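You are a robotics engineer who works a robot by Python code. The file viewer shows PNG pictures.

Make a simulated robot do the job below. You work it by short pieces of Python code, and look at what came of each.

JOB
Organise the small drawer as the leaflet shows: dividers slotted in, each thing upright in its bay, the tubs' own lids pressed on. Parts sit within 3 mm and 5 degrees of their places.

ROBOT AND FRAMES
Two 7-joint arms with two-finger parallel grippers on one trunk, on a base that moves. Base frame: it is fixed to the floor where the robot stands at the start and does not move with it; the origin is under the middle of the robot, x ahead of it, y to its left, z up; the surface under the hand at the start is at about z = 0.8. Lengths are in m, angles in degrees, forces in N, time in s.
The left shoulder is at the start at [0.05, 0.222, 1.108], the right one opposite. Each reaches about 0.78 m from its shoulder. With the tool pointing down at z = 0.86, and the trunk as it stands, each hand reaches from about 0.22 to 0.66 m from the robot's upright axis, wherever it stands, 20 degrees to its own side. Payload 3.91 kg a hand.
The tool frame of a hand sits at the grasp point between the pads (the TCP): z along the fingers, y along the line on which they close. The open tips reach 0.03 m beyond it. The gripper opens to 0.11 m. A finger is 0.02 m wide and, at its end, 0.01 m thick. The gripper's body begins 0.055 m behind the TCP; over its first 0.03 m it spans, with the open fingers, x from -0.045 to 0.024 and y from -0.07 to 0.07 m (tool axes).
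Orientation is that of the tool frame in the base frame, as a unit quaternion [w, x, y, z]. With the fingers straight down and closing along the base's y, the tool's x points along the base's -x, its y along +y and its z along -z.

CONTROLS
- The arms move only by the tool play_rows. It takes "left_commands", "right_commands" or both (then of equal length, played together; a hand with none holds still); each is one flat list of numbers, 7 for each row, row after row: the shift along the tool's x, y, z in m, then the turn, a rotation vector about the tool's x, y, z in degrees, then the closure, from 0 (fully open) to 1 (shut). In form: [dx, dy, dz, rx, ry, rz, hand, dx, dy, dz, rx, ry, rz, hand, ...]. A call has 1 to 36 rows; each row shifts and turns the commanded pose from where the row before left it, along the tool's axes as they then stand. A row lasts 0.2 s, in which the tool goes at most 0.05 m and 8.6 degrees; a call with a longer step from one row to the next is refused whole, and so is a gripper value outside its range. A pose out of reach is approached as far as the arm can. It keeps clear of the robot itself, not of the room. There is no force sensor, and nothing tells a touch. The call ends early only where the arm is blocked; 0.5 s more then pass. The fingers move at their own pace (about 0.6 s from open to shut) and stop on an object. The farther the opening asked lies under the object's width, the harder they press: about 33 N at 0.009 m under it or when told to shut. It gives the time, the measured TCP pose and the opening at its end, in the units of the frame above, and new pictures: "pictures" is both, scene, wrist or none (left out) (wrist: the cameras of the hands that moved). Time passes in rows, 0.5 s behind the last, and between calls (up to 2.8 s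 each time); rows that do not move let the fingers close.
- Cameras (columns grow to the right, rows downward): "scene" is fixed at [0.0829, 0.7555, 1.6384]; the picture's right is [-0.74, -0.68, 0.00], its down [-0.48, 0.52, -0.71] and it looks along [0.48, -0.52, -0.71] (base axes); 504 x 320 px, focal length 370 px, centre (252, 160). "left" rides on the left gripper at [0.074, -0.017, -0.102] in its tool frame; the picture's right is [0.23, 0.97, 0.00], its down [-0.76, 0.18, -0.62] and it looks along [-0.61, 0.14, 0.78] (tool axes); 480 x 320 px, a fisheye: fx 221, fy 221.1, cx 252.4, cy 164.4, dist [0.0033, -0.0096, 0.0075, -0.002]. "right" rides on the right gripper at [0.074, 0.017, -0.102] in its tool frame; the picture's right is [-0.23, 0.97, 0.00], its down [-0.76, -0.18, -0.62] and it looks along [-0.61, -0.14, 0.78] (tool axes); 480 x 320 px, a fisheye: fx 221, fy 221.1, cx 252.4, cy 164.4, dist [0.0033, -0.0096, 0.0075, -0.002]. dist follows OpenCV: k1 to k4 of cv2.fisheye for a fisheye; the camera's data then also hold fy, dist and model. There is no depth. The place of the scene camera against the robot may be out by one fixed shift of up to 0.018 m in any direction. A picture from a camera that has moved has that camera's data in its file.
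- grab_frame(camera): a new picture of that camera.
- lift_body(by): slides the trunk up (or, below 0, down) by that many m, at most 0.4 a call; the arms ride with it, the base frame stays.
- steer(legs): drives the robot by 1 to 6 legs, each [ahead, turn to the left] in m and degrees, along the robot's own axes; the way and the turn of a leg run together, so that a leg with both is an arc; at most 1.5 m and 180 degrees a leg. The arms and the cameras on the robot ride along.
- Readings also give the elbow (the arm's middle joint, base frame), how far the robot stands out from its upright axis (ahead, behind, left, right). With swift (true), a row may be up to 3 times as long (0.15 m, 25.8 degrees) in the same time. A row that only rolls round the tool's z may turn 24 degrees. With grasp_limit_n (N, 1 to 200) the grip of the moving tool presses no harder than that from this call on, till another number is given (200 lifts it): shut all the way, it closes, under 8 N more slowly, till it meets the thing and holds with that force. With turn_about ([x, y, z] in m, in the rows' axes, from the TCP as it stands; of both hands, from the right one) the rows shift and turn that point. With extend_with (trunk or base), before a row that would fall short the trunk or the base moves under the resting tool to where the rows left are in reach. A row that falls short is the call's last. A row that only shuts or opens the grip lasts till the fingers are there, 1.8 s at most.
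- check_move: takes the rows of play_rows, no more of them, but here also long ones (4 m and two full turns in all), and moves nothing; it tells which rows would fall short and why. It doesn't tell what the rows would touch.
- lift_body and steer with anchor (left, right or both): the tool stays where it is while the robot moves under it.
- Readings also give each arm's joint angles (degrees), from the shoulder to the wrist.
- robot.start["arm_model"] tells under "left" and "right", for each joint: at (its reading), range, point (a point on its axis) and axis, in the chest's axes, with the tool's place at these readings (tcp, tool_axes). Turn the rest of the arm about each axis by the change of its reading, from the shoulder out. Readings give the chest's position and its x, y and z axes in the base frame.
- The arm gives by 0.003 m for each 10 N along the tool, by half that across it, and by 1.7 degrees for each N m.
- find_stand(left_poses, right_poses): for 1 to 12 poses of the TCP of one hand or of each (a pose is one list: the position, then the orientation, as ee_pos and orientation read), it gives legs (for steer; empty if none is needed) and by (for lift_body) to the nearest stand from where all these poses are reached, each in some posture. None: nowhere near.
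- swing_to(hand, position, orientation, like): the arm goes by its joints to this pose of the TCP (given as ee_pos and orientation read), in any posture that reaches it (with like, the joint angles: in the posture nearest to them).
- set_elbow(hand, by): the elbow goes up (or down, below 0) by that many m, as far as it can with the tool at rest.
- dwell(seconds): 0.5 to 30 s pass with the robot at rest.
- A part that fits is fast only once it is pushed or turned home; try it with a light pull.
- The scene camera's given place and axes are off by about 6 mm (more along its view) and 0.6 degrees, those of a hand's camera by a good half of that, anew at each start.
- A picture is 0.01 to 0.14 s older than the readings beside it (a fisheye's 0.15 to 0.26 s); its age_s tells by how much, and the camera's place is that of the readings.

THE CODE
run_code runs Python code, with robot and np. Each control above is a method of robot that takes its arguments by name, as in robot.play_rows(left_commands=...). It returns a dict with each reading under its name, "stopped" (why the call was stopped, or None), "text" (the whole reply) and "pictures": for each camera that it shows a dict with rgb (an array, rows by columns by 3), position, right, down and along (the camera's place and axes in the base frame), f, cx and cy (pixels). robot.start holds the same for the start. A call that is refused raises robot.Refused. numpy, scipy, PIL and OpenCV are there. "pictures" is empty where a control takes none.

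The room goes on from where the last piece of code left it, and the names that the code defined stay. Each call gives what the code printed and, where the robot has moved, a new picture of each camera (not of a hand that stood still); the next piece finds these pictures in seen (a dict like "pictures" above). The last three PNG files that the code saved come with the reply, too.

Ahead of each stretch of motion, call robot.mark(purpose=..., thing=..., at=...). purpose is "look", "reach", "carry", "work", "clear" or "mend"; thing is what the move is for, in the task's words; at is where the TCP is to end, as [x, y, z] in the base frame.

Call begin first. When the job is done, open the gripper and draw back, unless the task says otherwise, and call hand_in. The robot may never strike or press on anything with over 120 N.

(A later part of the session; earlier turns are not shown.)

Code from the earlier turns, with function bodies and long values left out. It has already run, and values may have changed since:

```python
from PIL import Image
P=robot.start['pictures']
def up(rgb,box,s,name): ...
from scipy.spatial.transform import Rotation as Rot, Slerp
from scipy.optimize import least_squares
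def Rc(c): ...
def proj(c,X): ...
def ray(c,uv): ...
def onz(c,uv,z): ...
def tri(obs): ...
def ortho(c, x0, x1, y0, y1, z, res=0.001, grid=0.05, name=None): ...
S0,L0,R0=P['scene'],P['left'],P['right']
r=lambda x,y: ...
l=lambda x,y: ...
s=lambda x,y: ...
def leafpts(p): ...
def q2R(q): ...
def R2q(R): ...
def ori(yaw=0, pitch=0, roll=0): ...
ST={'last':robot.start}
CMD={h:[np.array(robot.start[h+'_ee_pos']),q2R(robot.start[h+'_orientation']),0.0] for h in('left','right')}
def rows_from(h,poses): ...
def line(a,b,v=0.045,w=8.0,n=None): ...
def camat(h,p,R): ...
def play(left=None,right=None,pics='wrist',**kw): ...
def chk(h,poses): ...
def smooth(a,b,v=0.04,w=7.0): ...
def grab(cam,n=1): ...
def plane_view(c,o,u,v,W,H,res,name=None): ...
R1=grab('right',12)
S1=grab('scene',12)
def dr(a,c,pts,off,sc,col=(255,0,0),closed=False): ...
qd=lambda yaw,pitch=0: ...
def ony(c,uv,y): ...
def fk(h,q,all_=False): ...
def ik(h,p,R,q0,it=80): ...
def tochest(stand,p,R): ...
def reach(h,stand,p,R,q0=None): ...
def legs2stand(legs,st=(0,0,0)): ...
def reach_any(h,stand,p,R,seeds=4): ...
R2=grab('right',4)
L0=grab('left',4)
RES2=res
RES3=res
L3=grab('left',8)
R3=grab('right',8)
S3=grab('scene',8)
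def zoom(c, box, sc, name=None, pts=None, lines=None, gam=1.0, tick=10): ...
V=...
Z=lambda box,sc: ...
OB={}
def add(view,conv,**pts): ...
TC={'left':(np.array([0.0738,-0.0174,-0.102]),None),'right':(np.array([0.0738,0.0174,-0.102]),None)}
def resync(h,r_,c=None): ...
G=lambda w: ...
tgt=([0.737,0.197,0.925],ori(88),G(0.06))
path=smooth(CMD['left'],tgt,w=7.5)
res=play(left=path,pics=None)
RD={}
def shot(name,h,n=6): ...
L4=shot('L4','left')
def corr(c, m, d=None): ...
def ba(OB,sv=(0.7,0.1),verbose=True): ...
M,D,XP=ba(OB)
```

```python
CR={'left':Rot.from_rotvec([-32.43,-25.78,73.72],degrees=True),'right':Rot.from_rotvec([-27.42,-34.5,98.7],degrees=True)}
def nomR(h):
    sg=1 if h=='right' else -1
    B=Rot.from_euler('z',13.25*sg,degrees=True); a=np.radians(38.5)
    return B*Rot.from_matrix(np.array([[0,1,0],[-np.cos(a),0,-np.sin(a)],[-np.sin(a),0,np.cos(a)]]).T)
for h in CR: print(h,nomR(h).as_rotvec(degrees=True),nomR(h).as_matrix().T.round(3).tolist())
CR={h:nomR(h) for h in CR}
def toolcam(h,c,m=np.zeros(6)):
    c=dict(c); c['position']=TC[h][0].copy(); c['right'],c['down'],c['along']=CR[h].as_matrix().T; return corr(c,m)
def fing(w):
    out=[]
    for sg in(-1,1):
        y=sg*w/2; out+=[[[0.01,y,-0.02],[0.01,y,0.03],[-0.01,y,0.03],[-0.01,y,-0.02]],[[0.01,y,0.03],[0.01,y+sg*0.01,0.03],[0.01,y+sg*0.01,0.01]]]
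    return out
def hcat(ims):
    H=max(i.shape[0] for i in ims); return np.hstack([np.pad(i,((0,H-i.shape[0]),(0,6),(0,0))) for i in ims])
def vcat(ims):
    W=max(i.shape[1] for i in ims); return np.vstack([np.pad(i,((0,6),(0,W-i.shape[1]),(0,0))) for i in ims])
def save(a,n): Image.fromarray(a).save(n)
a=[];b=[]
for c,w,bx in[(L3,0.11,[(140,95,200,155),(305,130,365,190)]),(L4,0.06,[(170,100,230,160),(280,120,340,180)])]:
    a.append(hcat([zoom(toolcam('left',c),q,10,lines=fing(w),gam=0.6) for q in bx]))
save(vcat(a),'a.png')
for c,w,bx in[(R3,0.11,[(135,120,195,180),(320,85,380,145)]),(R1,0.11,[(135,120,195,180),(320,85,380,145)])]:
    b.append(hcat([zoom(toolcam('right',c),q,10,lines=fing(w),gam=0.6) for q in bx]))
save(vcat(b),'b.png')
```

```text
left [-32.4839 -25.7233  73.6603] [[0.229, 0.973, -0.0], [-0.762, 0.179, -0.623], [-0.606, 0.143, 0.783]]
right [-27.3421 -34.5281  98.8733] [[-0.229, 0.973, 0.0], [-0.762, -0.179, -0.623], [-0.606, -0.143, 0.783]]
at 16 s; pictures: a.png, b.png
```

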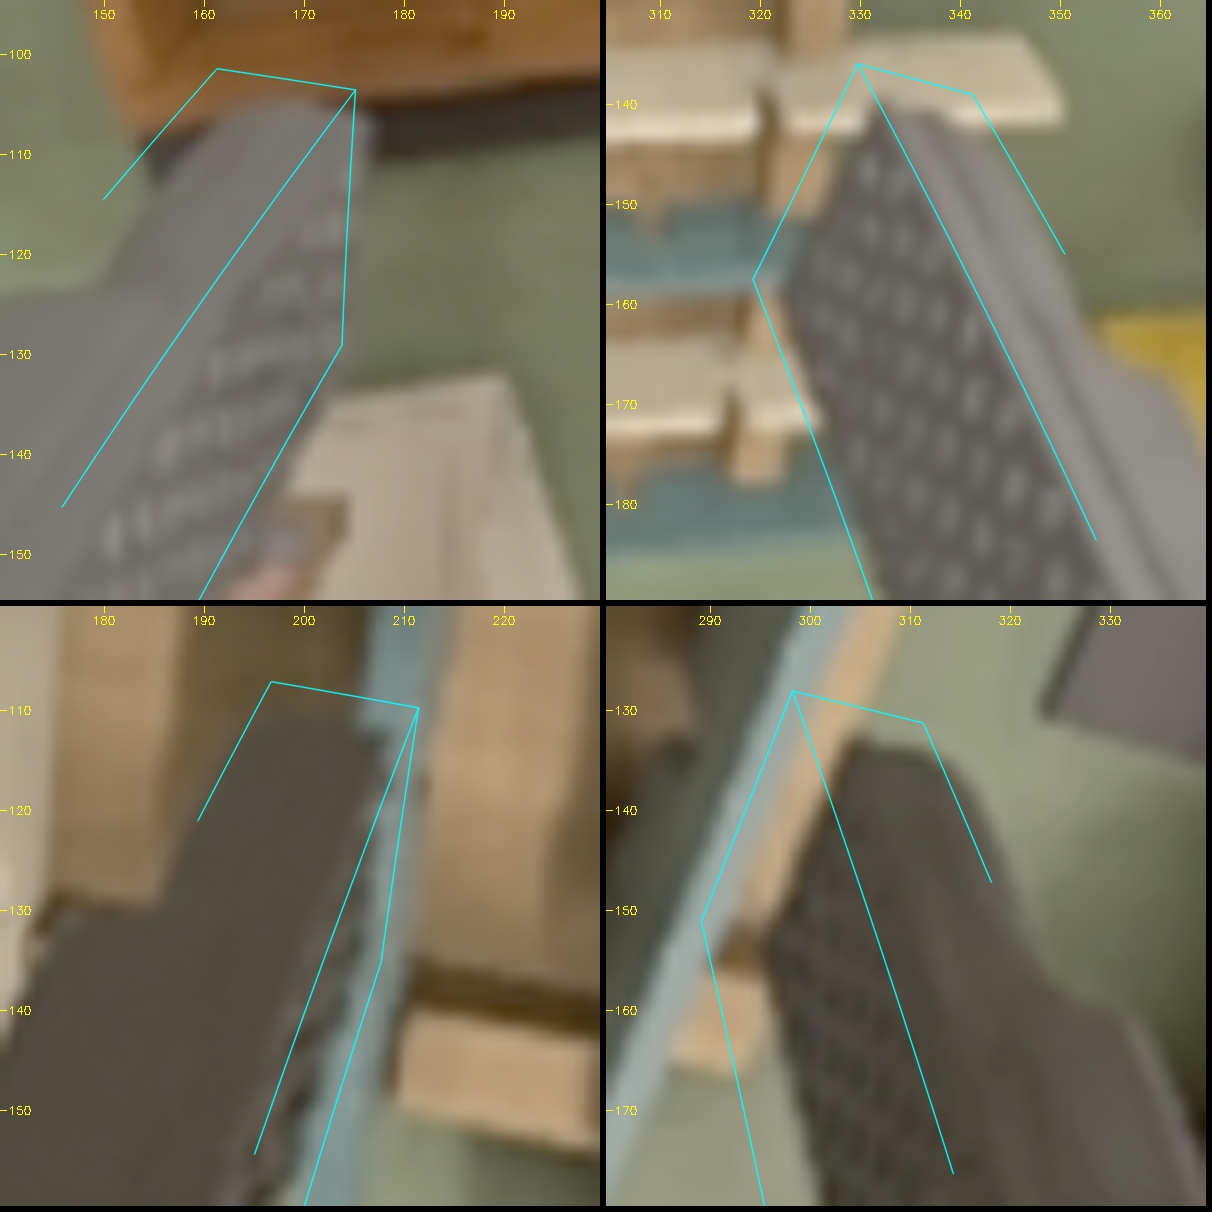

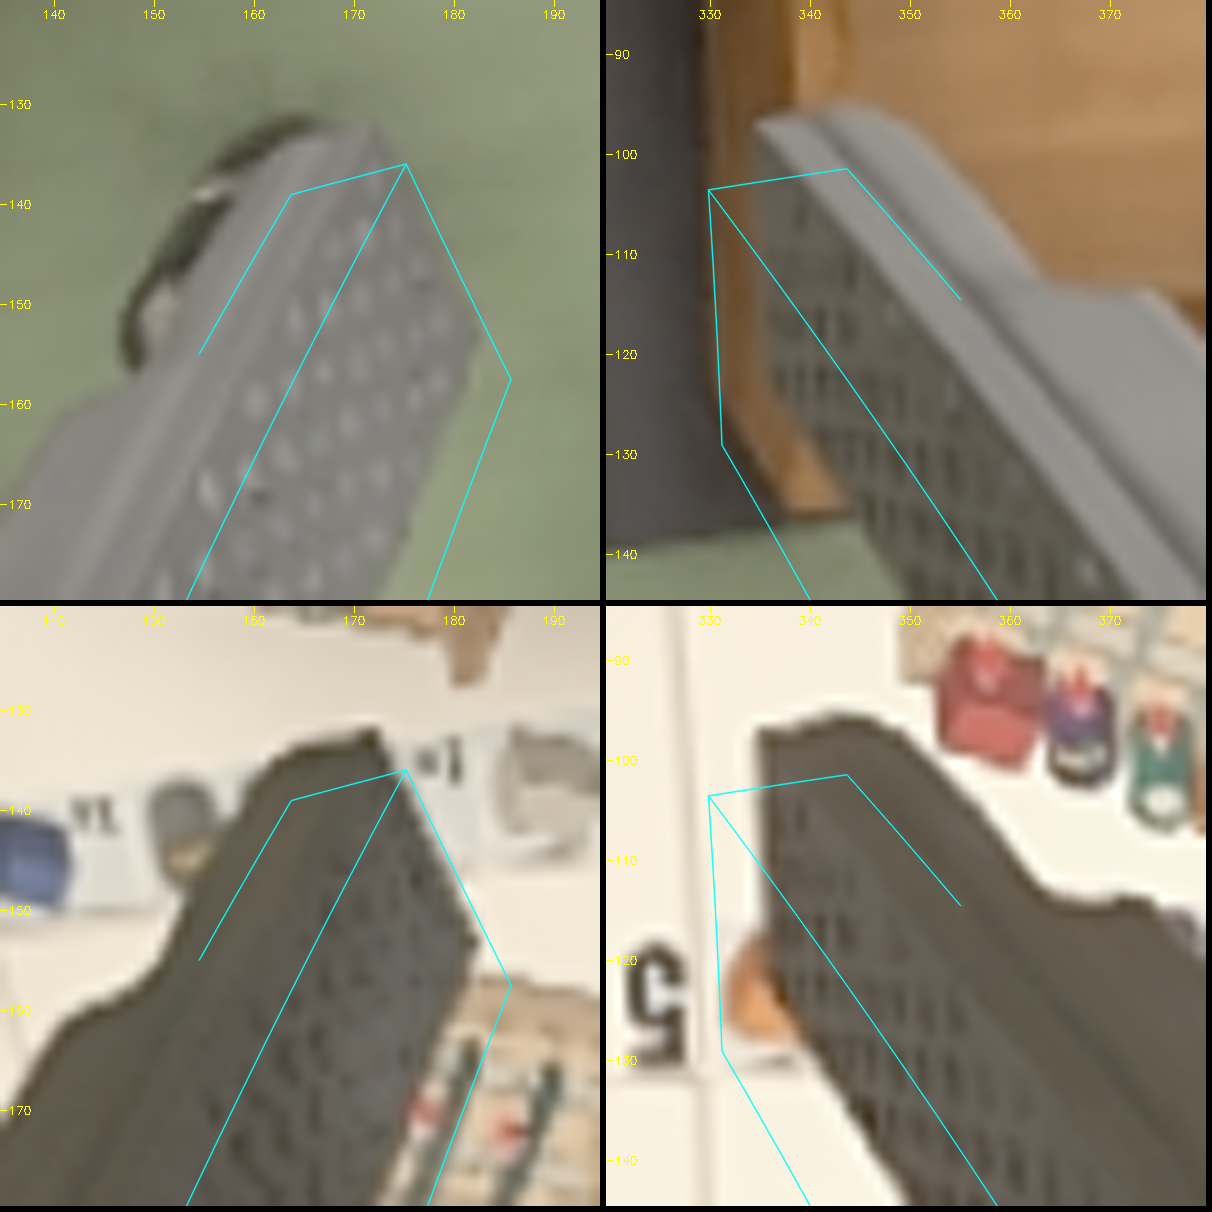

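```python
FT=[('left',0,1,-1,(177,106.5)),('left',0,1,1,(331.7,140)),('left',0,-1,1,(322.7,158)),
    ('right',0,1,-1,(172,132)),('right',0,-1,-1,(182.3,153)),('right',0,1,1,(334.8,97)),('right',0,-1,1,(335.8,121.5)),
    ('left',1,1,-1,(207.5,112.5)),('left',1,1,1,(304,133)),('left',1,-1,1,(295.5,153))]
LEVEL=[['matFL','matFR','matNL','matNR'],['c1R','c1L','c1n0','c1n1','c1n2','c2R','c2n0','c2n1','c2n2','t1R','t1L'],['pFo','pNo']]
def ba(OB,sv=(0.7,0.1),verbose=True):
    names=[k for k in OB if len(OB[k])>1]; views=sorted({v for k in names for v in OB[k]}); hv=[v for v in views if V[v][0]!='scene']
    X0=np.array([tri([(V[v][1],uv) for v,uv in OB[k].items()])[0] for k in names]); ci={'left':0,'right':1,'scene':2}
    def un(x): return x[:18].reshape(3,6),dict(zip(hv,x[23:23+6*len(hv)].reshape(-1,6))),x[23+6*len(hv):].reshape(-1,3)/1000+X0
    def f(x,rep=False):
        M,D,X=un(x); out=[]; F=x[18:23]
        for v in views:
            c=corr(V[v][1],M[ci[V[v][0]]],D.get(v)); idx=[i for i,k in enumerate(names) if v in OB[k]]
            e=proj(c,X[idx])-np.array([OB[names[i]][v] for i in idx]); out.append(e.ravel()/0.4)
            if rep: print(v,'rms %.2f'%np.sqrt((e**2).mean()),D.get(v,np.zeros(1)).round(2),[(names[i],q.round(1).tolist()) for i,q in zip(idx,e) if np.abs(q).max()>0.9])
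        tc={h:toolcam(h,P[h],M[ci[h]]) for h in('left','right')}
        for h,k,sx,sy,uv in FT:
            p=np.array([sx*(10+F[0]),sy*((55,30)[k]+F[1+2*k]),30+F[2+2*k]])/1000; e=proj(tc[h],p)[0]-uv; out.append(e/0.7)
            if rep: print(h,k,e.round(1),end=';')
        out.append(F/[1,1.5,1.5,5,3])
        for g in LEVEL:
            z=np.array([X[names.index(k),2] for k in g if k in names]); out.append((z-z.mean())/0.0003)
        out+=[(M[:2]/[2,2,2,.3,.3,.3]).ravel(),M[2]/[10,10,10,.6,.6,.6]]+[D[v]/([sv[0]]*3+[sv[1]]*3) for v in hv]
        return np.concatenate(out)
    r_=least_squares(f,np.zeros(23+6*len(hv)+3*len(names)),loss='soft_l1',f_scale=2)
    M,D,X=un(r_.x); cov=np.linalg.inv(r_.jac.T@r_.jac)
    if verbose: f(r_.x,True); print('cost',r_.cost,'F',r_.x[18:23]);print(M.round(2)); print(np.sqrt(np.diag(cov))[:18].reshape(3,6).round(2))
    return M,D,dict(zip(names,X))
M,D,XP=ba(OB)
for k,v in XP.items(): print(k,v)
```

```text
L0 rms 0.35 [ 0.79  0.1  -0.4   0.01  0.1   0.05] []
L3 rms 0.30 [-0.39 -0.05  0.46  0.   -0.08 -0.05] [('matFL', [-0.1, 1.0])]
L4 rms 0.15 [-0.1   0.11 -0.43 -0.02  0.03 -0.06] []
R0 rms 0.18 [ 0.49 -0.2  -0.   -0.    0.09 -0.05] []
R2 rms 0.30 [-0.4   0.6   0.68 -0.08 -0.15  0.05] []
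R3 rms 0.33 [-0.45 -0.69 -0.38  0.12  0.04  0.02] []
S1 rms 0.20 [0.] []
S3 rms 0.26 [0.] []
left 0 [-0.5 -0.3];left 0 [-0.4 -0.4];left 0 [-0.9  0.6];right 0 [0.2 0.4];right 0 [-0.2 -0.4];right 0 [-0.   0.4];right 0 [ 0.2 -0.1];left 1 [ 0.7 -0.3];left 1 [0.3 0.1];left 1 [0.2 0.2];cost 44.19458590144316 F [-0.9056  1.7132  0.318   4.2129 -0.2245]
[[-1.42 -0.77 -3.39  0.08  0.03 -0.34]
 [-1.06  3.22  4.77  0.03  0.15  0.29]
 [ 7.23  2.21  7.28  0.12 -0.17  0.12]]
[[0.51 0.84 1.61 0.16 0.14 0.13]
 [0.5  0.89 1.72 0.19 0.15 0.13]
 [4.37 4.62 3.42 0.23 0.22 0.16]]
matFL [0.6448 0.2305 0.7996]
matFR [ 0.6281 -0.13    0.7998]
dFR [ 0.5976 -0.1065  0.8434]
c1R [0.728  0.0599 0.8352]
c1L [0.7378 0.3295 0.8351]
c1n0 [0.7312 0.1335 0.8352]
c1n1 [0.7329 0.1948 0.8352]
c1n2 [0.7358 0.2556 0.8352]
c2R [0.8184 0.0561 0.8351]
c2n0 [0.8219 0.1292 0.8351]
c2n1 [0.8239 0.1904 0.8352]
c2n2 [0.8262 0.2517 0.8352]
leafBL [ 0.6932 -0.0539  0.8002]
br2 [0.598  0.3068 0.8523]
br3 [0.5795 0.2651 0.8521]
knob [0.4984 0.2182 0.8436]
pFo [0.6168 0.1929 0.8749]
t1R [0.6839 0.0941 0.8352]
t1L [0.6902 0.2971 0.8351]
matNL [0.3762 0.2416 0.7998]
matNR [ 0.3626 -0.1173  0.7997]
pNo [0.379  0.2019 0.8749]
at 16 s; pictures: none, as the robot has not moved
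```

```python
CI={'left':0,'right':1,'scene':2}
def CV(name): h,c=V[name]; return corr(c,M[CI[h]],D.get(name))
def tcp_of(h,c):
    t=toolcam(h,c,M[CI[h]]); R=Rc(c)@Rc(t).T; return c['position']-R@t['position'],Rot.from_matrix(R)
def yawof(R): a=R.apply([-1,0,0]); return np.degrees(np.arctan2(a[1],a[0]))
def tiltof(R): return (R*ori(yawof(R)).inv()).as_rotvec(degrees=True)[:2]
def adopt(h,c):
    p,R=tcp_of(h,c); print('adopt: shift',((p-CMD[h][0])*1000).round(1),'rot',(R*CMD[h][1].inv()).as_rotvec(degrees=True).round(2)); CMD[h][0]=p; CMD[h][1]=R
adopt('left',CV('L4'))
c1=np.array([0.7329,0.1947]); Y=ori(87.9)
g=G(0.02)
path=[([*c1,0.905],Y,g),([*c1,0.885],Y,g),([*c1,0.862],Y,g),([*c1,0.845],Y,g)]
robot.mark(purpose='reach',thing='long divider',at=[*c1,0.845])
res=play(left=path,pics=None)
L5=shot('L5','left')
zoom(L5,(60,0,480,230),3.5,'a.png',gam=0.7,lines=[[XP['c1R'],XP['c1L']]]);
print(tcp_of('left',CV('L5'))[0])
```

```text
adopt: shift [ 0.3  1.8 -0.4] rot [-0.14 -0.14 -0.13]
left t 17.2 pos [0.734, 0.1928, 0.8462] err mm [ 1.1 -1.9  1.2] rot err [0.25 0.24 0.16] w 0.0194 j [74.0, 50.9, -94.1, 86.8, -99.4, 73.4, -34.2]
L5 cam-derived minus cmd (mm) [ 1.2 -2.8 -1.5] rot [-32.8  -25.77  73.6 ]
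[0.7337 0.1923 0.8438]
at 17 s; pictures: scene, left, a.png
```

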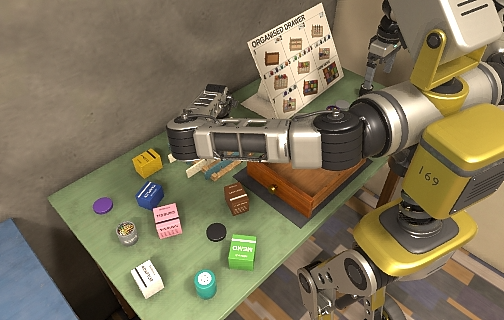

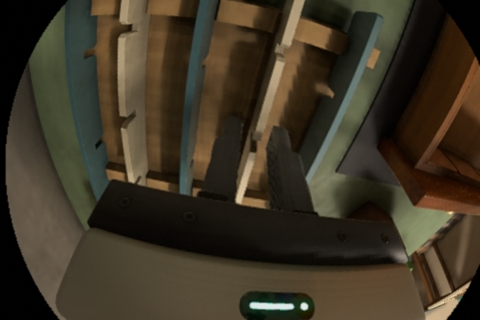

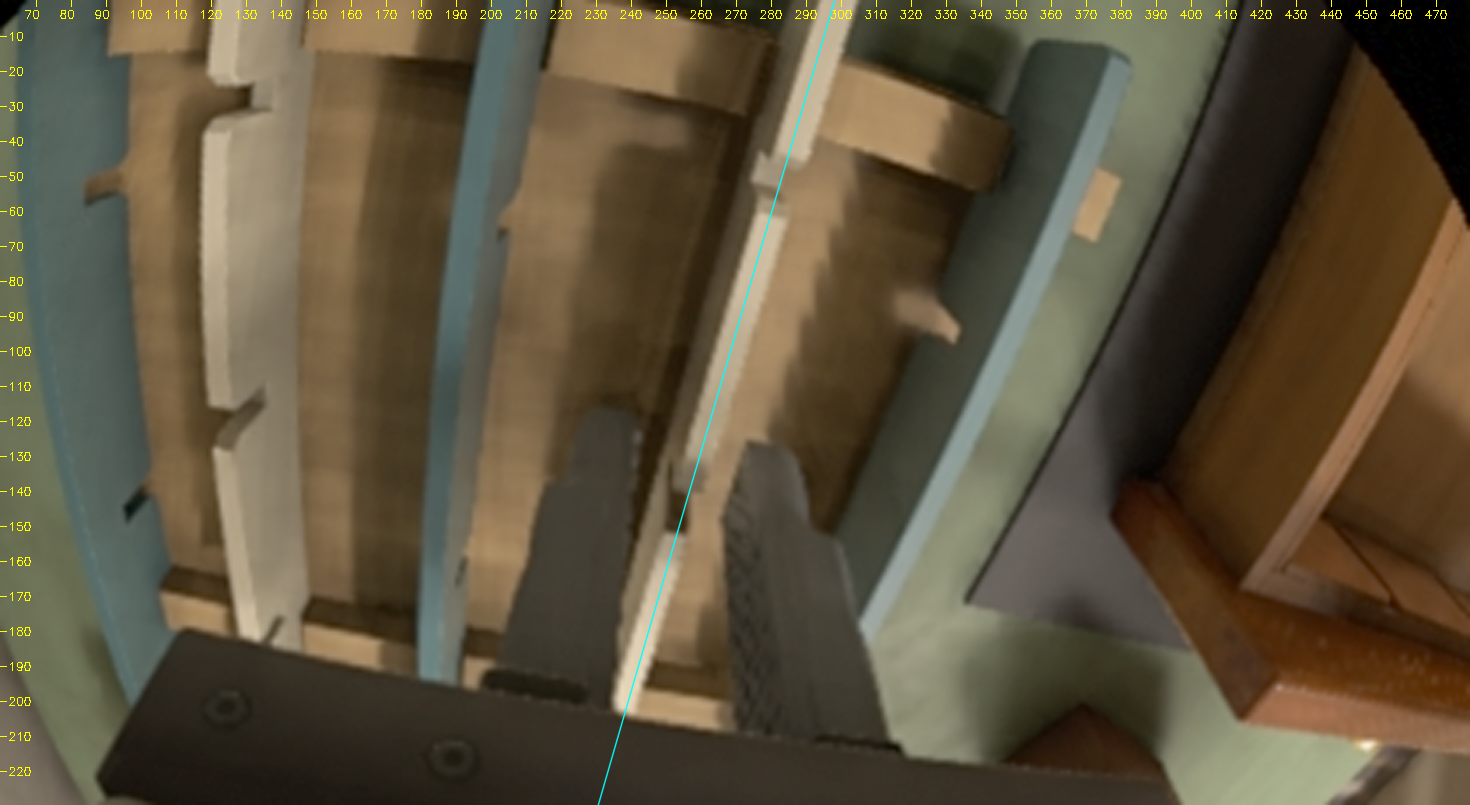

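```python
add('L5',Z((60,0),3.5),c1n0=(781,185),c1n1=(686,497),c2n0=(218,105),c2n1=(220,427),t1R=(1120,56),matFL=(966,601),pFo=(1240,718))
M,D,XP=ba(OB)
p,R=tcp_of('left',CV('L5')); print(p,yawof(R),tiltof(R)); print(tcp_of('left',CV('L4'))[0])
for k in ['c1R','c1n0','c1n1','c1n2','c1L']: print(k,XP[k],R.inv().apply(XP[k]-p))
```

```text
L0 rms 0.33 [ 0.75 -0.17 -0.31  0.05  0.11  0.05] []
L3 rms 0.33 [-0.62 -0.25  0.66  0.03 -0.13 -0.09] [('matFL', [-0.1, 1.1])]
L4 rms 0.48 [-0.35 -0.56  0.61  0.01 -0.01 -0.12] [('c1n1', [0.4, -1.9])]
L5 rms 0.59 [-0.26  4.08 -2.97 -0.11  0.04  0.11] [('c1n1', [-0.3, 2.0])]
R0 rms 0.19 [ 0.53 -0.22  0.07 -0.    0.09 -0.05] []
R2 rms 0.29 [-0.54  0.36  0.57 -0.05 -0.16  0.04] []
R3 rms 0.34 [-0.55 -0.76 -0.36  0.14  0.03  0.02] []
S1 rms 0.20 [0.] []
S3 rms 0.27 [0.] []
left 0 [-0.3 -0.2];left 0 [-0.3 -0.5];left 0 [-0.8  0.4];right 0 [0.2 0.5];right 0 [-0.2 -0.3];right 0 [0.  0.4];right 0 [0.2 0. ];left 1 [ 0.8 -0.2];left 1 [0.4 0. ];left 1 [0.3 0.2];cost 84.36100434477079 F [-0.8836  1.8365  0.4434  4.2727 -0.1708]
[[-1.79 -0.63 -3.73  0.13  0.11 -0.26]
 [-0.82  3.44  4.67  0.15  0.06  0.26]
 [ 6.23  4.36  6.62  0.17 -0.12  0.13]]
[[0.51 0.83 1.64 0.15 0.15 0.13]
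 [0.5  0.9  1.73 0.2  0.14 0.13]
 [4.33 4.66 3.38 0.23 0.22 0.16]]
[0.7336 0.1938 0.8489] 87.90468307945505 [0.3173 0.2905]
[0.7377 0.1989 0.9233]
c1R [0.7284 0.0595 0.8333] [0.1345 0.0002 0.0148]
c1n0 [0.7312 0.1331 0.8333] [0.0609 0.0001 0.0152]
c1n1 [0.7333 0.1932 0.8331] [0.0007 0.0001 0.0157]
c1n2 [0.7362 0.256  0.8333] [-0.0621 -0.0004  0.0159]
c1L [0.7382 0.33   0.8332] [-0.1362  0.0003  0.0164]
at 17 s; pictures: none, as the robot has not moved
```

```python
save(hcat([zoom(L5,(225,30,305,170),8,gam=0.6),zoom(L4,(225,20,305,160),8,gam=0.6)]),'a.png')
```

```text
at 17 s; pictures: a.png
```

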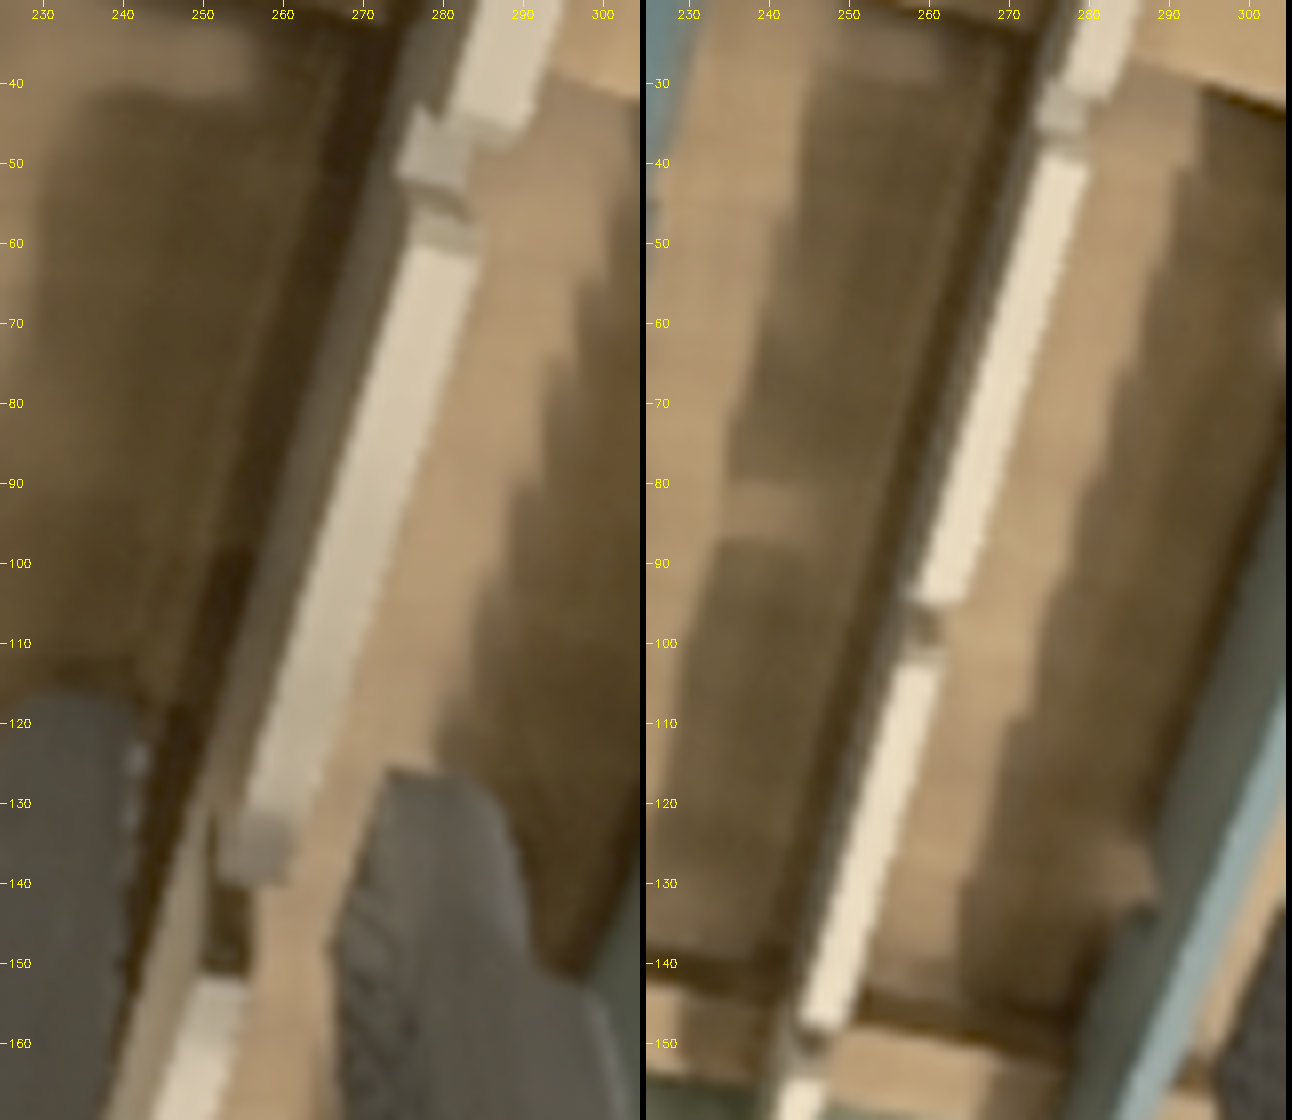

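```python
I=lambda x,y:(x,y)
add('L5',I,c1n1=(254.3,145.9),c1n0=(282.7,53))
M,D,XP=ba(OB)
p,R=tcp_of('left',CV('L5')); print(p,yawof(R),tiltof(R)); print(tcp_of('left',CV('L4'))[0])
for k in ['c1R','c1n0','c1n1','c1n2','c1L']: print(k,XP[k],R.inv().apply(XP[k]-p))
```

```text
L0 rms 0.33 [ 0.77 -0.18 -0.3   0.05  0.11  0.05] []
L3 rms 0.31 [-0.58 -0.24  0.65  0.02 -0.12 -0.08] [('matFL', [-0.2, 1.1])]
L4 rms 0.28 [-0.41 -0.58  0.59  0.   -0.02 -0.11] []
L5 rms 0.22 [-0.17  3.92 -2.97 -0.09  0.03  0.1 ] []
R0 rms 0.19 [ 0.53 -0.22  0.07 -0.    0.09 -0.05] []
R2 rms 0.29 [-0.55  0.37  0.59 -0.05 -0.16  0.04] []
R3 rms 0.34 [-0.56 -0.73 -0.37  0.13  0.03  0.02] []
S1 rms 0.20 [0.] []
S3 rms 0.27 [0.] []
left 0 [-0.3 -0.2];left 0 [-0.3 -0.5];left 0 [-0.8  0.4];right 0 [0.2 0.5];right 0 [-0.2 -0.3];right 0 [0.  0.4];right 0 [ 0.2 -0. ];left 1 [ 0.8 -0.2];left 1 [0.4 0. ];left 1 [0.3 0.2];cost 68.14315177792678 F [-0.8818  1.839   0.4285  4.2797 -0.1787]
[[-1.73 -0.68 -3.77  0.11  0.1  -0.27]
 [-0.84  3.4   4.64  0.13  0.07  0.27]
 [ 6.23  4.66  6.62  0.19 -0.13  0.15]]
[[0.51 0.83 1.64 0.15 0.15 0.13]
 [0.5  0.9  1.73 0.2  0.14 0.13]
 [4.32 4.67 3.38 0.23 0.22 0.16]]
[0.7336 0.1936 0.8487] 87.91105319459876 [0.304  0.2774]
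[0.7377 0.1989 0.9233]
c1R [0.7284 0.0596 0.8336] [0.1342 0.0002 0.0145]
c1n0 [0.7312 0.1331 0.8336] [0.0607 0.     0.0148]
c1n1 [0.7336 0.1947 0.8336] [-0.001  -0.      0.0152]
c1n2 [0.7363 0.2559 0.8336] [-0.0622 -0.0005  0.0154]
c1L [0.7383 0.3299 0.8335] [-0.1363  0.0002  0.0159]
at 17 s; pictures: none, as the robot has not moved
```

```python
r_=robot.grab_frame(camera='left'); print(r_['text']); c=r_['pictures']['left']; print(c['position'],L5['position'],seen['left']['position'],c['age_s'])
L5b=grab('left',6)
save(hcat([zoom(L5,(225,30,305,170),8,gam=0.6),zoom(L5b,(225,30,305,170),8,gam=0.6)]),'a.png')
print(np.abs(L5b['rgb'].astype(int)-L5['rgb']).mean())
```

```text
taken
[0.7488 0.1175 0.9455] [0.7488 0.1175 0.9455] [0.7488 0.1175 0.9455] 0.249
1.2411089409722222
at 17 s; pictures: a.png
```

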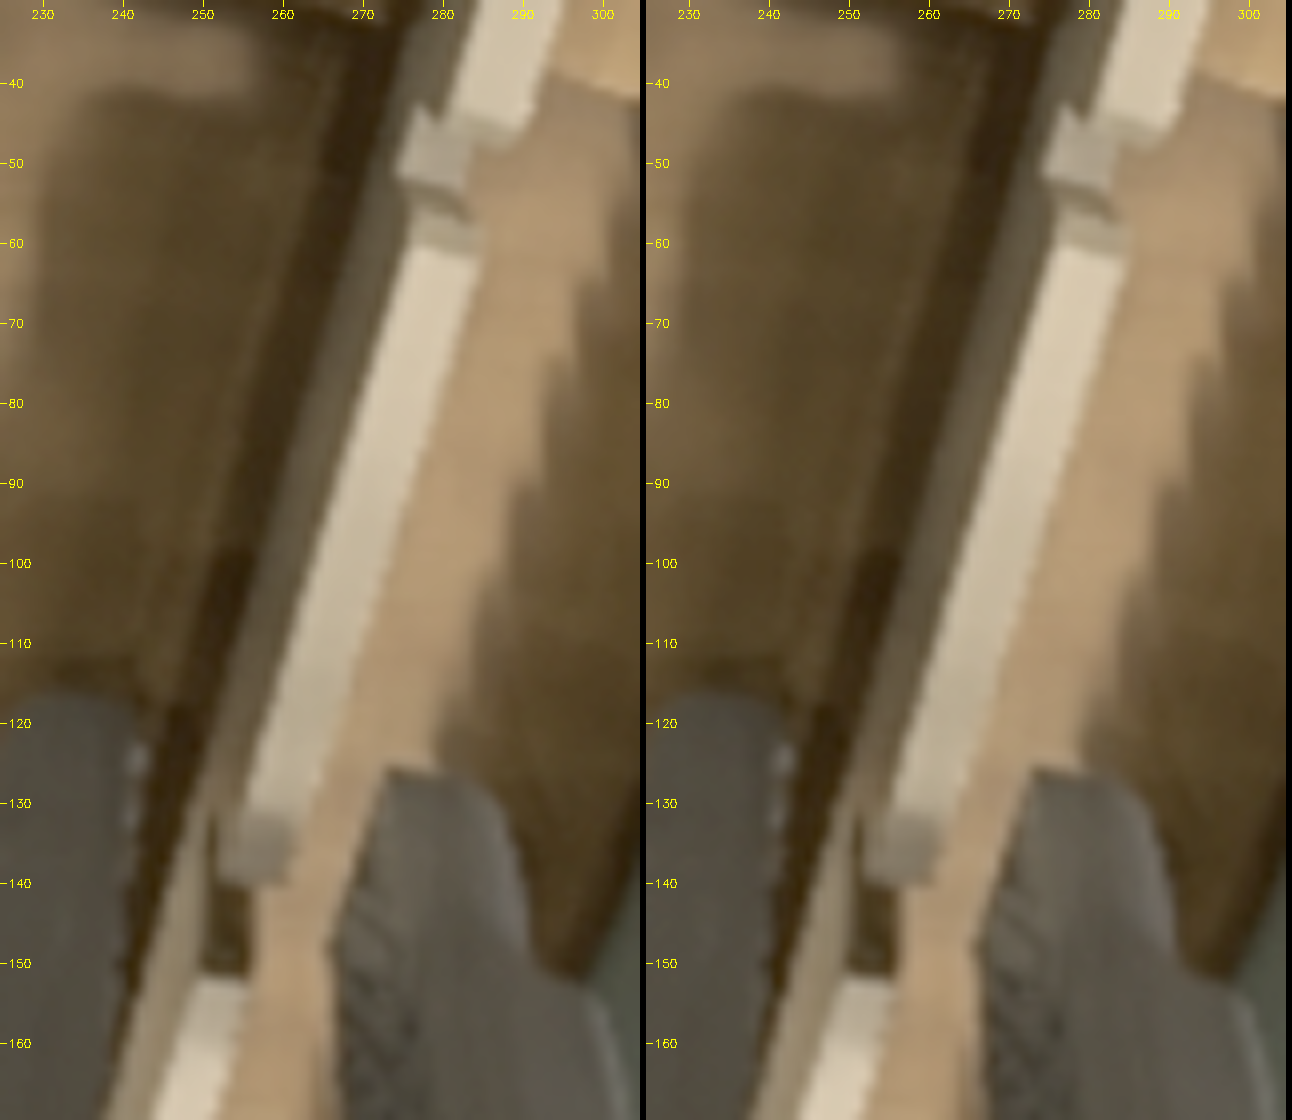

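```python
p,R,_=CMD['left']
res=play(left=[(p,R,1.0)],pics=None)
L6=shot('L6','left')
save(hcat([zoom(L5,(200,0,350,200),4.5,gam=0.6),zoom(L6,(200,0,350,200),4.5,gam=0.6)]),'a.png')
```

```text
left t 17.8 pos [0.733, 0.1931, 0.8462] err mm [ 0.1 -1.6  1.2] rot err [0.25 0.24 0.16] w 0.0043 j [74.0, 51.1, -94.1, 87.0, -99.5, 73.4, -34.1]
L6 cam-derived minus cmd (mm) [ 1.1 -2.4  0.2] rot [-32.84 -25.83  73.63]
at 18 s; pictures: scene, left, a.png
```

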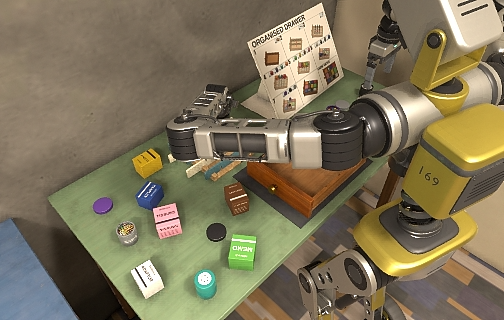

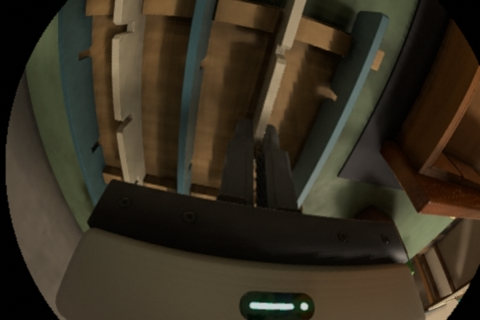

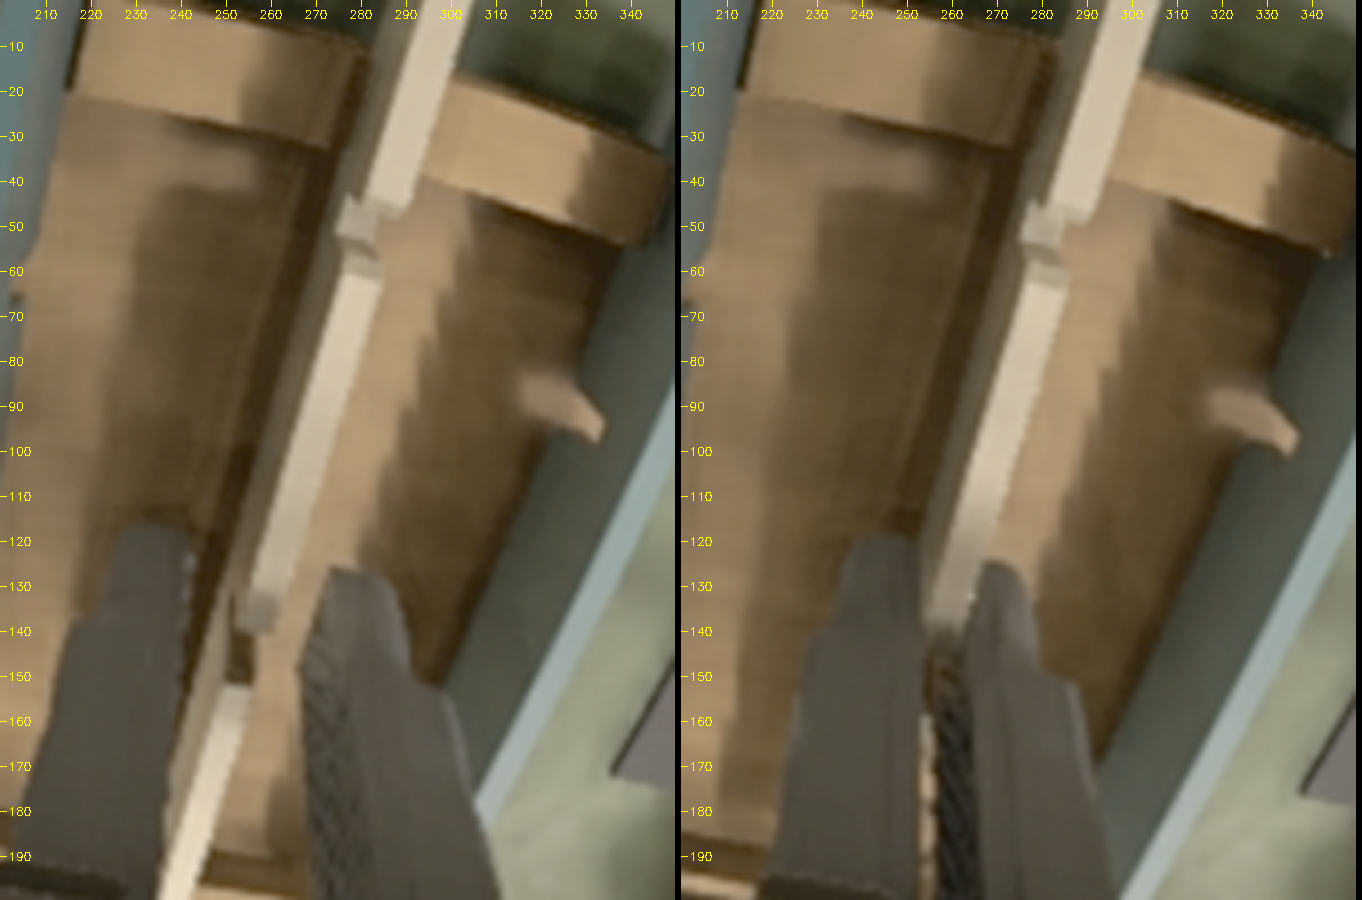

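```python
def hold(path,n=2): return path+[path[-1]]*n
def spline(wps,v=0.04,w=7.0,rad=0.03):
    # flowing path through waypoints (first = present pose), corners rounded
    Pp=[np.array(q[0],float) for q in wps]; S=[0]
    for i in range(1,len(wps)): S.append(S[-1]+max(np.linalg.norm(Pp[i]-Pp[i-1])/v,np.degrees((wps[i-1][1].inv()*wps[i][1]).magnitude())/w,0.3))
    S=np.array(S); n=max(1,int(np.ceil(S[-1]+0.9))); wts=np.ones(n)
    if n>=4: wts[0]=wts[-1]=0.55
    ts=np.minimum(np.cumsum(wts)/wts.sum(),1)*S[-1]
    sl=Slerp(S,Rot.concatenate([q[1] for q in wps])); Pp=np.array(Pp); gs=[q[2] for q in wps]
    return [(np.array([np.interp(t,S,Pp[:,k]) for k in range(3)]),sl(t),float(np.interp(t,S,gs))) for t in ts]
p,R,_=CMD['left']; Y=ori(87.85)
path=[(p+[0,0,0.012],R,1),(p+[0,0,0.035],R,1)]
path+=spline([path[-1],(p+[-0.01,-0.008,0.075],R,1),([0.68,0.15,0.945],Y,1),([0.56,0.055,0.945],Y,1),([0.53,0.04,0.93],Y,1)])
print(chk('left',path))
robot.mark(purpose='carry',thing='long divider',at=[0.53,0.04,0.848])
res=play(left=hold(path),pics=None)
L7=shot('L7','left'); R7=grab('right',6); S7=grab('scene',6)
zoom(L7,(60,0,480,230),3.5,'a.png',gam=0.7); zoom(R7,(290,0,480,200),6,'b.png',gam=0.8);
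```

```text
Traceback (most recent call last):
  File "code26", line 14, in <module>
    path+=spline([path[-1],(p+[-0.01,-0.008,0.075],R,1),([0.68,0.15,0.945],Y,1),([0.56,0.055,0.945],Y,1),([0.53,0.04,0.93],Y,1)])
          ~~~~~~^^^^^^^^^^^^^^^^^^^^^^^^^^^^^^^^^^^^^^^^^^^^^^^^^^^^^^^^^^^^^^^^^^^^^^^^^^^^^^^^^^^^^^^^^^^^^^^^^^^^^^^^^^^^^^^^^
  File "code26", line 6, in spline
    for i in range(1,len(wps)): S.append(S[-1]+max(np.linalg.norm(Pp[i]-Pp[i-1])/v,np.degrees((wps[i-1][1].inv()*wps[i][1]).magnitude())/w,0.3))
                                                                  ~~~~~^~~~~~~~
ValueError: operands could not be broadcast together with shapes (3,) (6,)
at 18 s; pictures: none, as the robot has not moved
```

```python
def cur(h): return np.array(CMD[h][0],float),CMD[h][1],CMD[h][2]
p,R,_=cur('left'); Y=ori(87.85)
path=[(p+[0,0,0.012],R,1),(p+[0,0,0.035],R,1)]
path+=spline([path[-1],(p+[-0.01,-0.008,0.075],R,1),([0.68,0.15,0.945],Y,1),([0.56,0.055,0.945],Y,1),([0.53,0.04,0.93],Y,1)])
print(chk('left',path))
robot.mark(purpose='carry',thing='long divider',at=[0.53,0.04,0.848])
res=play(left=hold(path),pics=None)
L7=shot('L7','left'); R7=grab('right',6); S7=grab('scene',6)
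zoom(L7,(60,0,480,230),3.5,'a.png',gam=0.7); zoom(R7,(290,0,480,200),6,'b.png',gam=0.8);
```

```text
every row is in reach
left t 20.5 pos [0.5304, 0.0391, 0.9307] err mm [ 0.4 -0.9  0.7] rot err [0.41 0.07 0.21] w 0.0 j [81.5, 31.5, -93.3, 119.8, -100.0, 87.1, 17.0]
L7 cam-derived minus cmd (mm) [ 1.5 -1.  -0.6] rot [-32.97 -25.82  73.47]
at 21 s; pictures: scene, left, a.png, b.png
```

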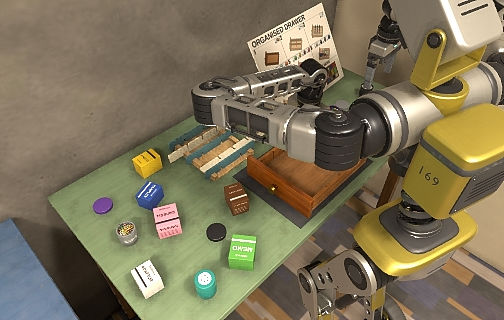

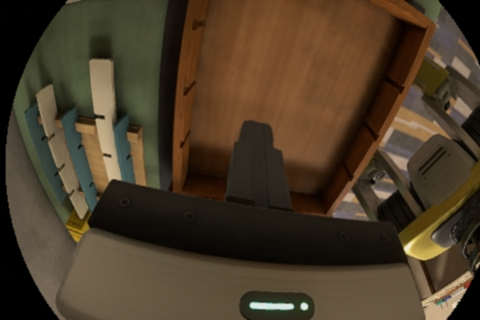

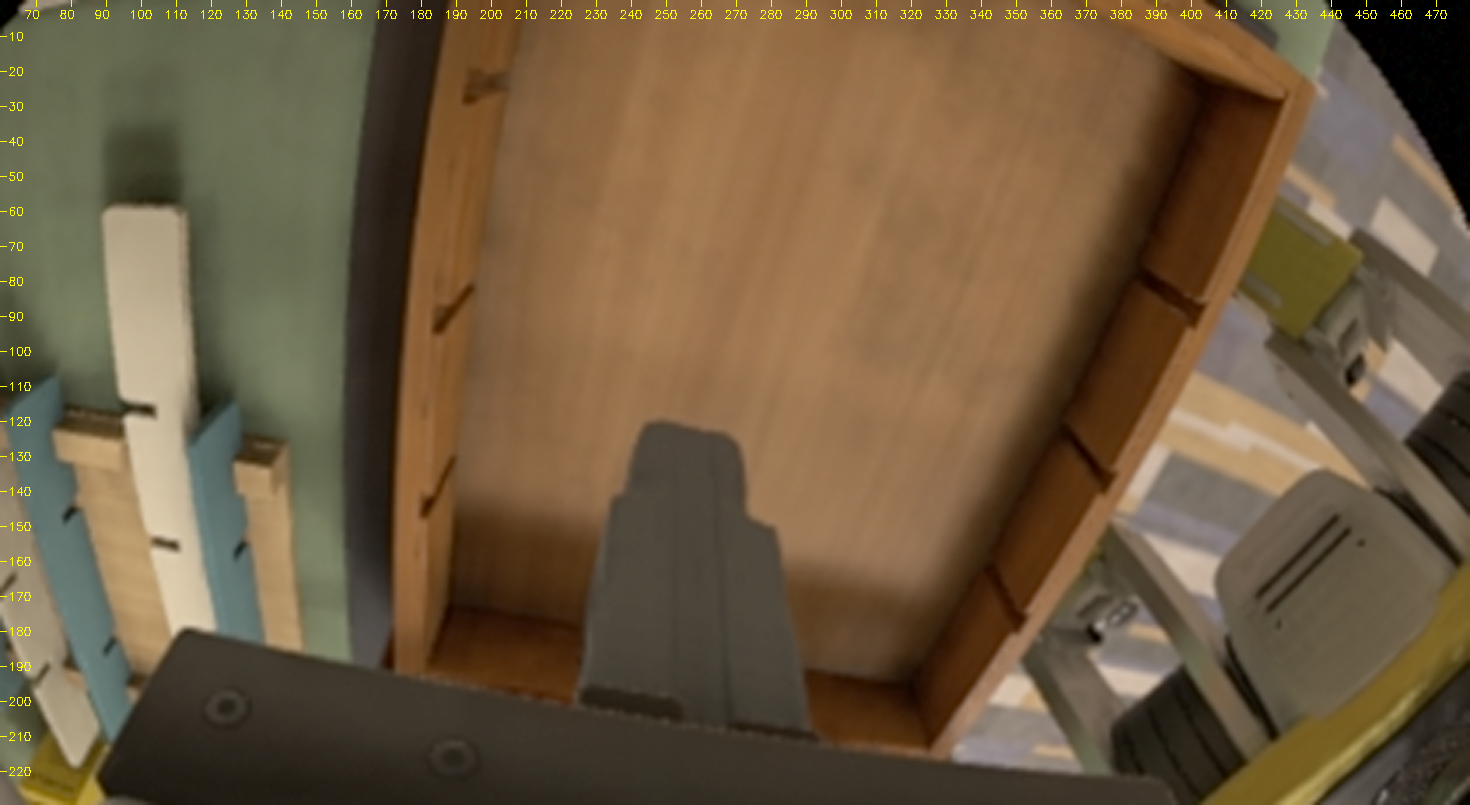

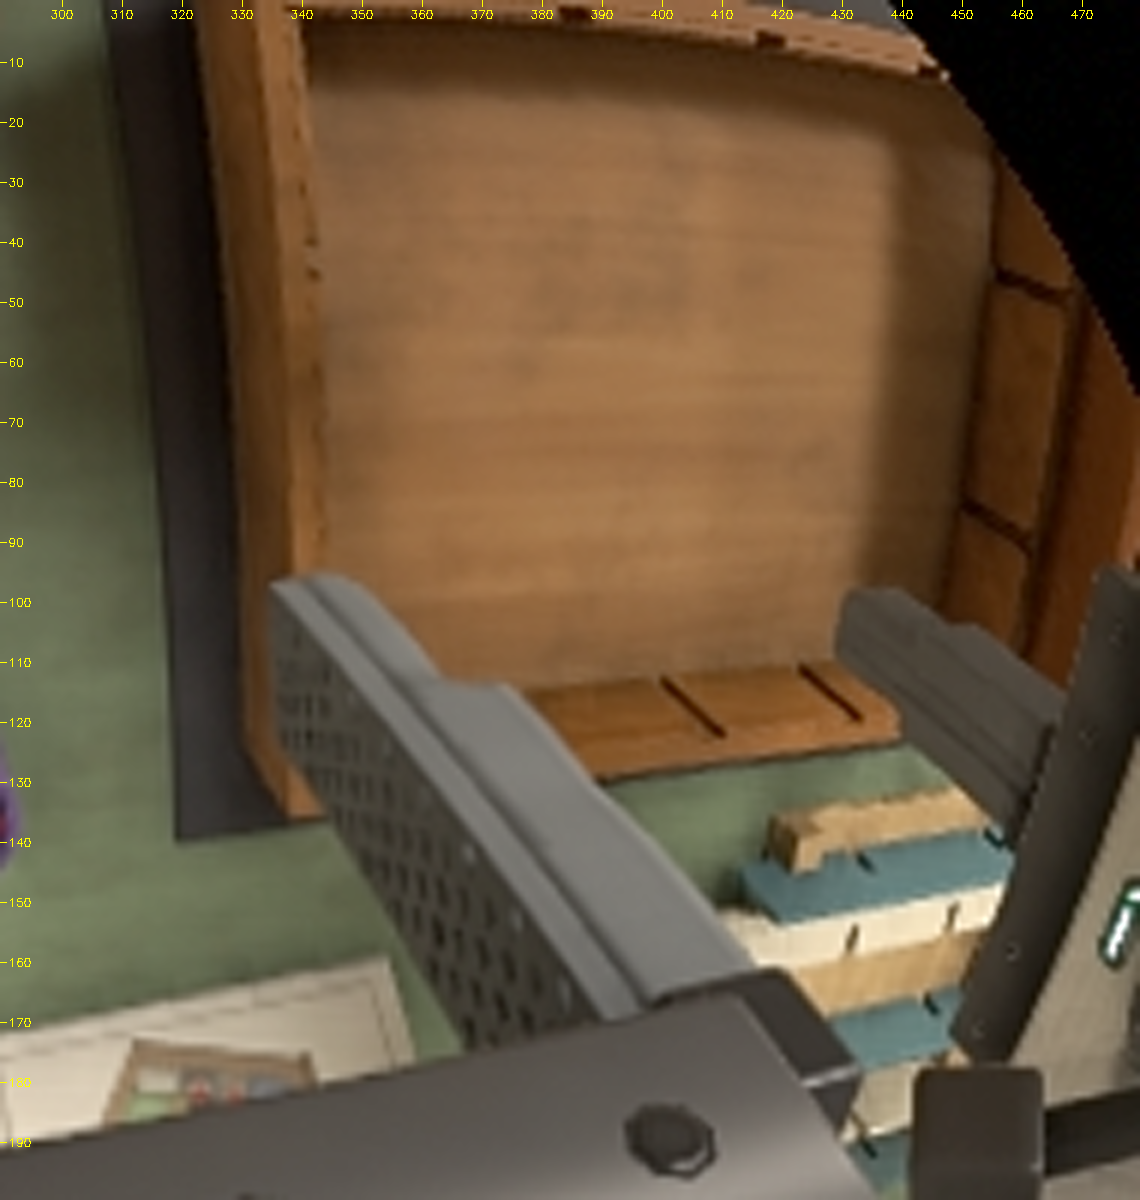

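```python
V['R7']=('right',R7); V['S7']=('scene',S7)
zoom(S7,(155,110,265,195),12,'a.png')
ortho(CV('L7'),0.62,0.92,-0.05,0.4,0.825,res=0.0004,grid=0.02,name='b.png');
zoom(L6,(180,60,340,220),7,'c.png',gam=0.6);
```

```text
at 21 s; pictures: a.png, b.png, c.png
```

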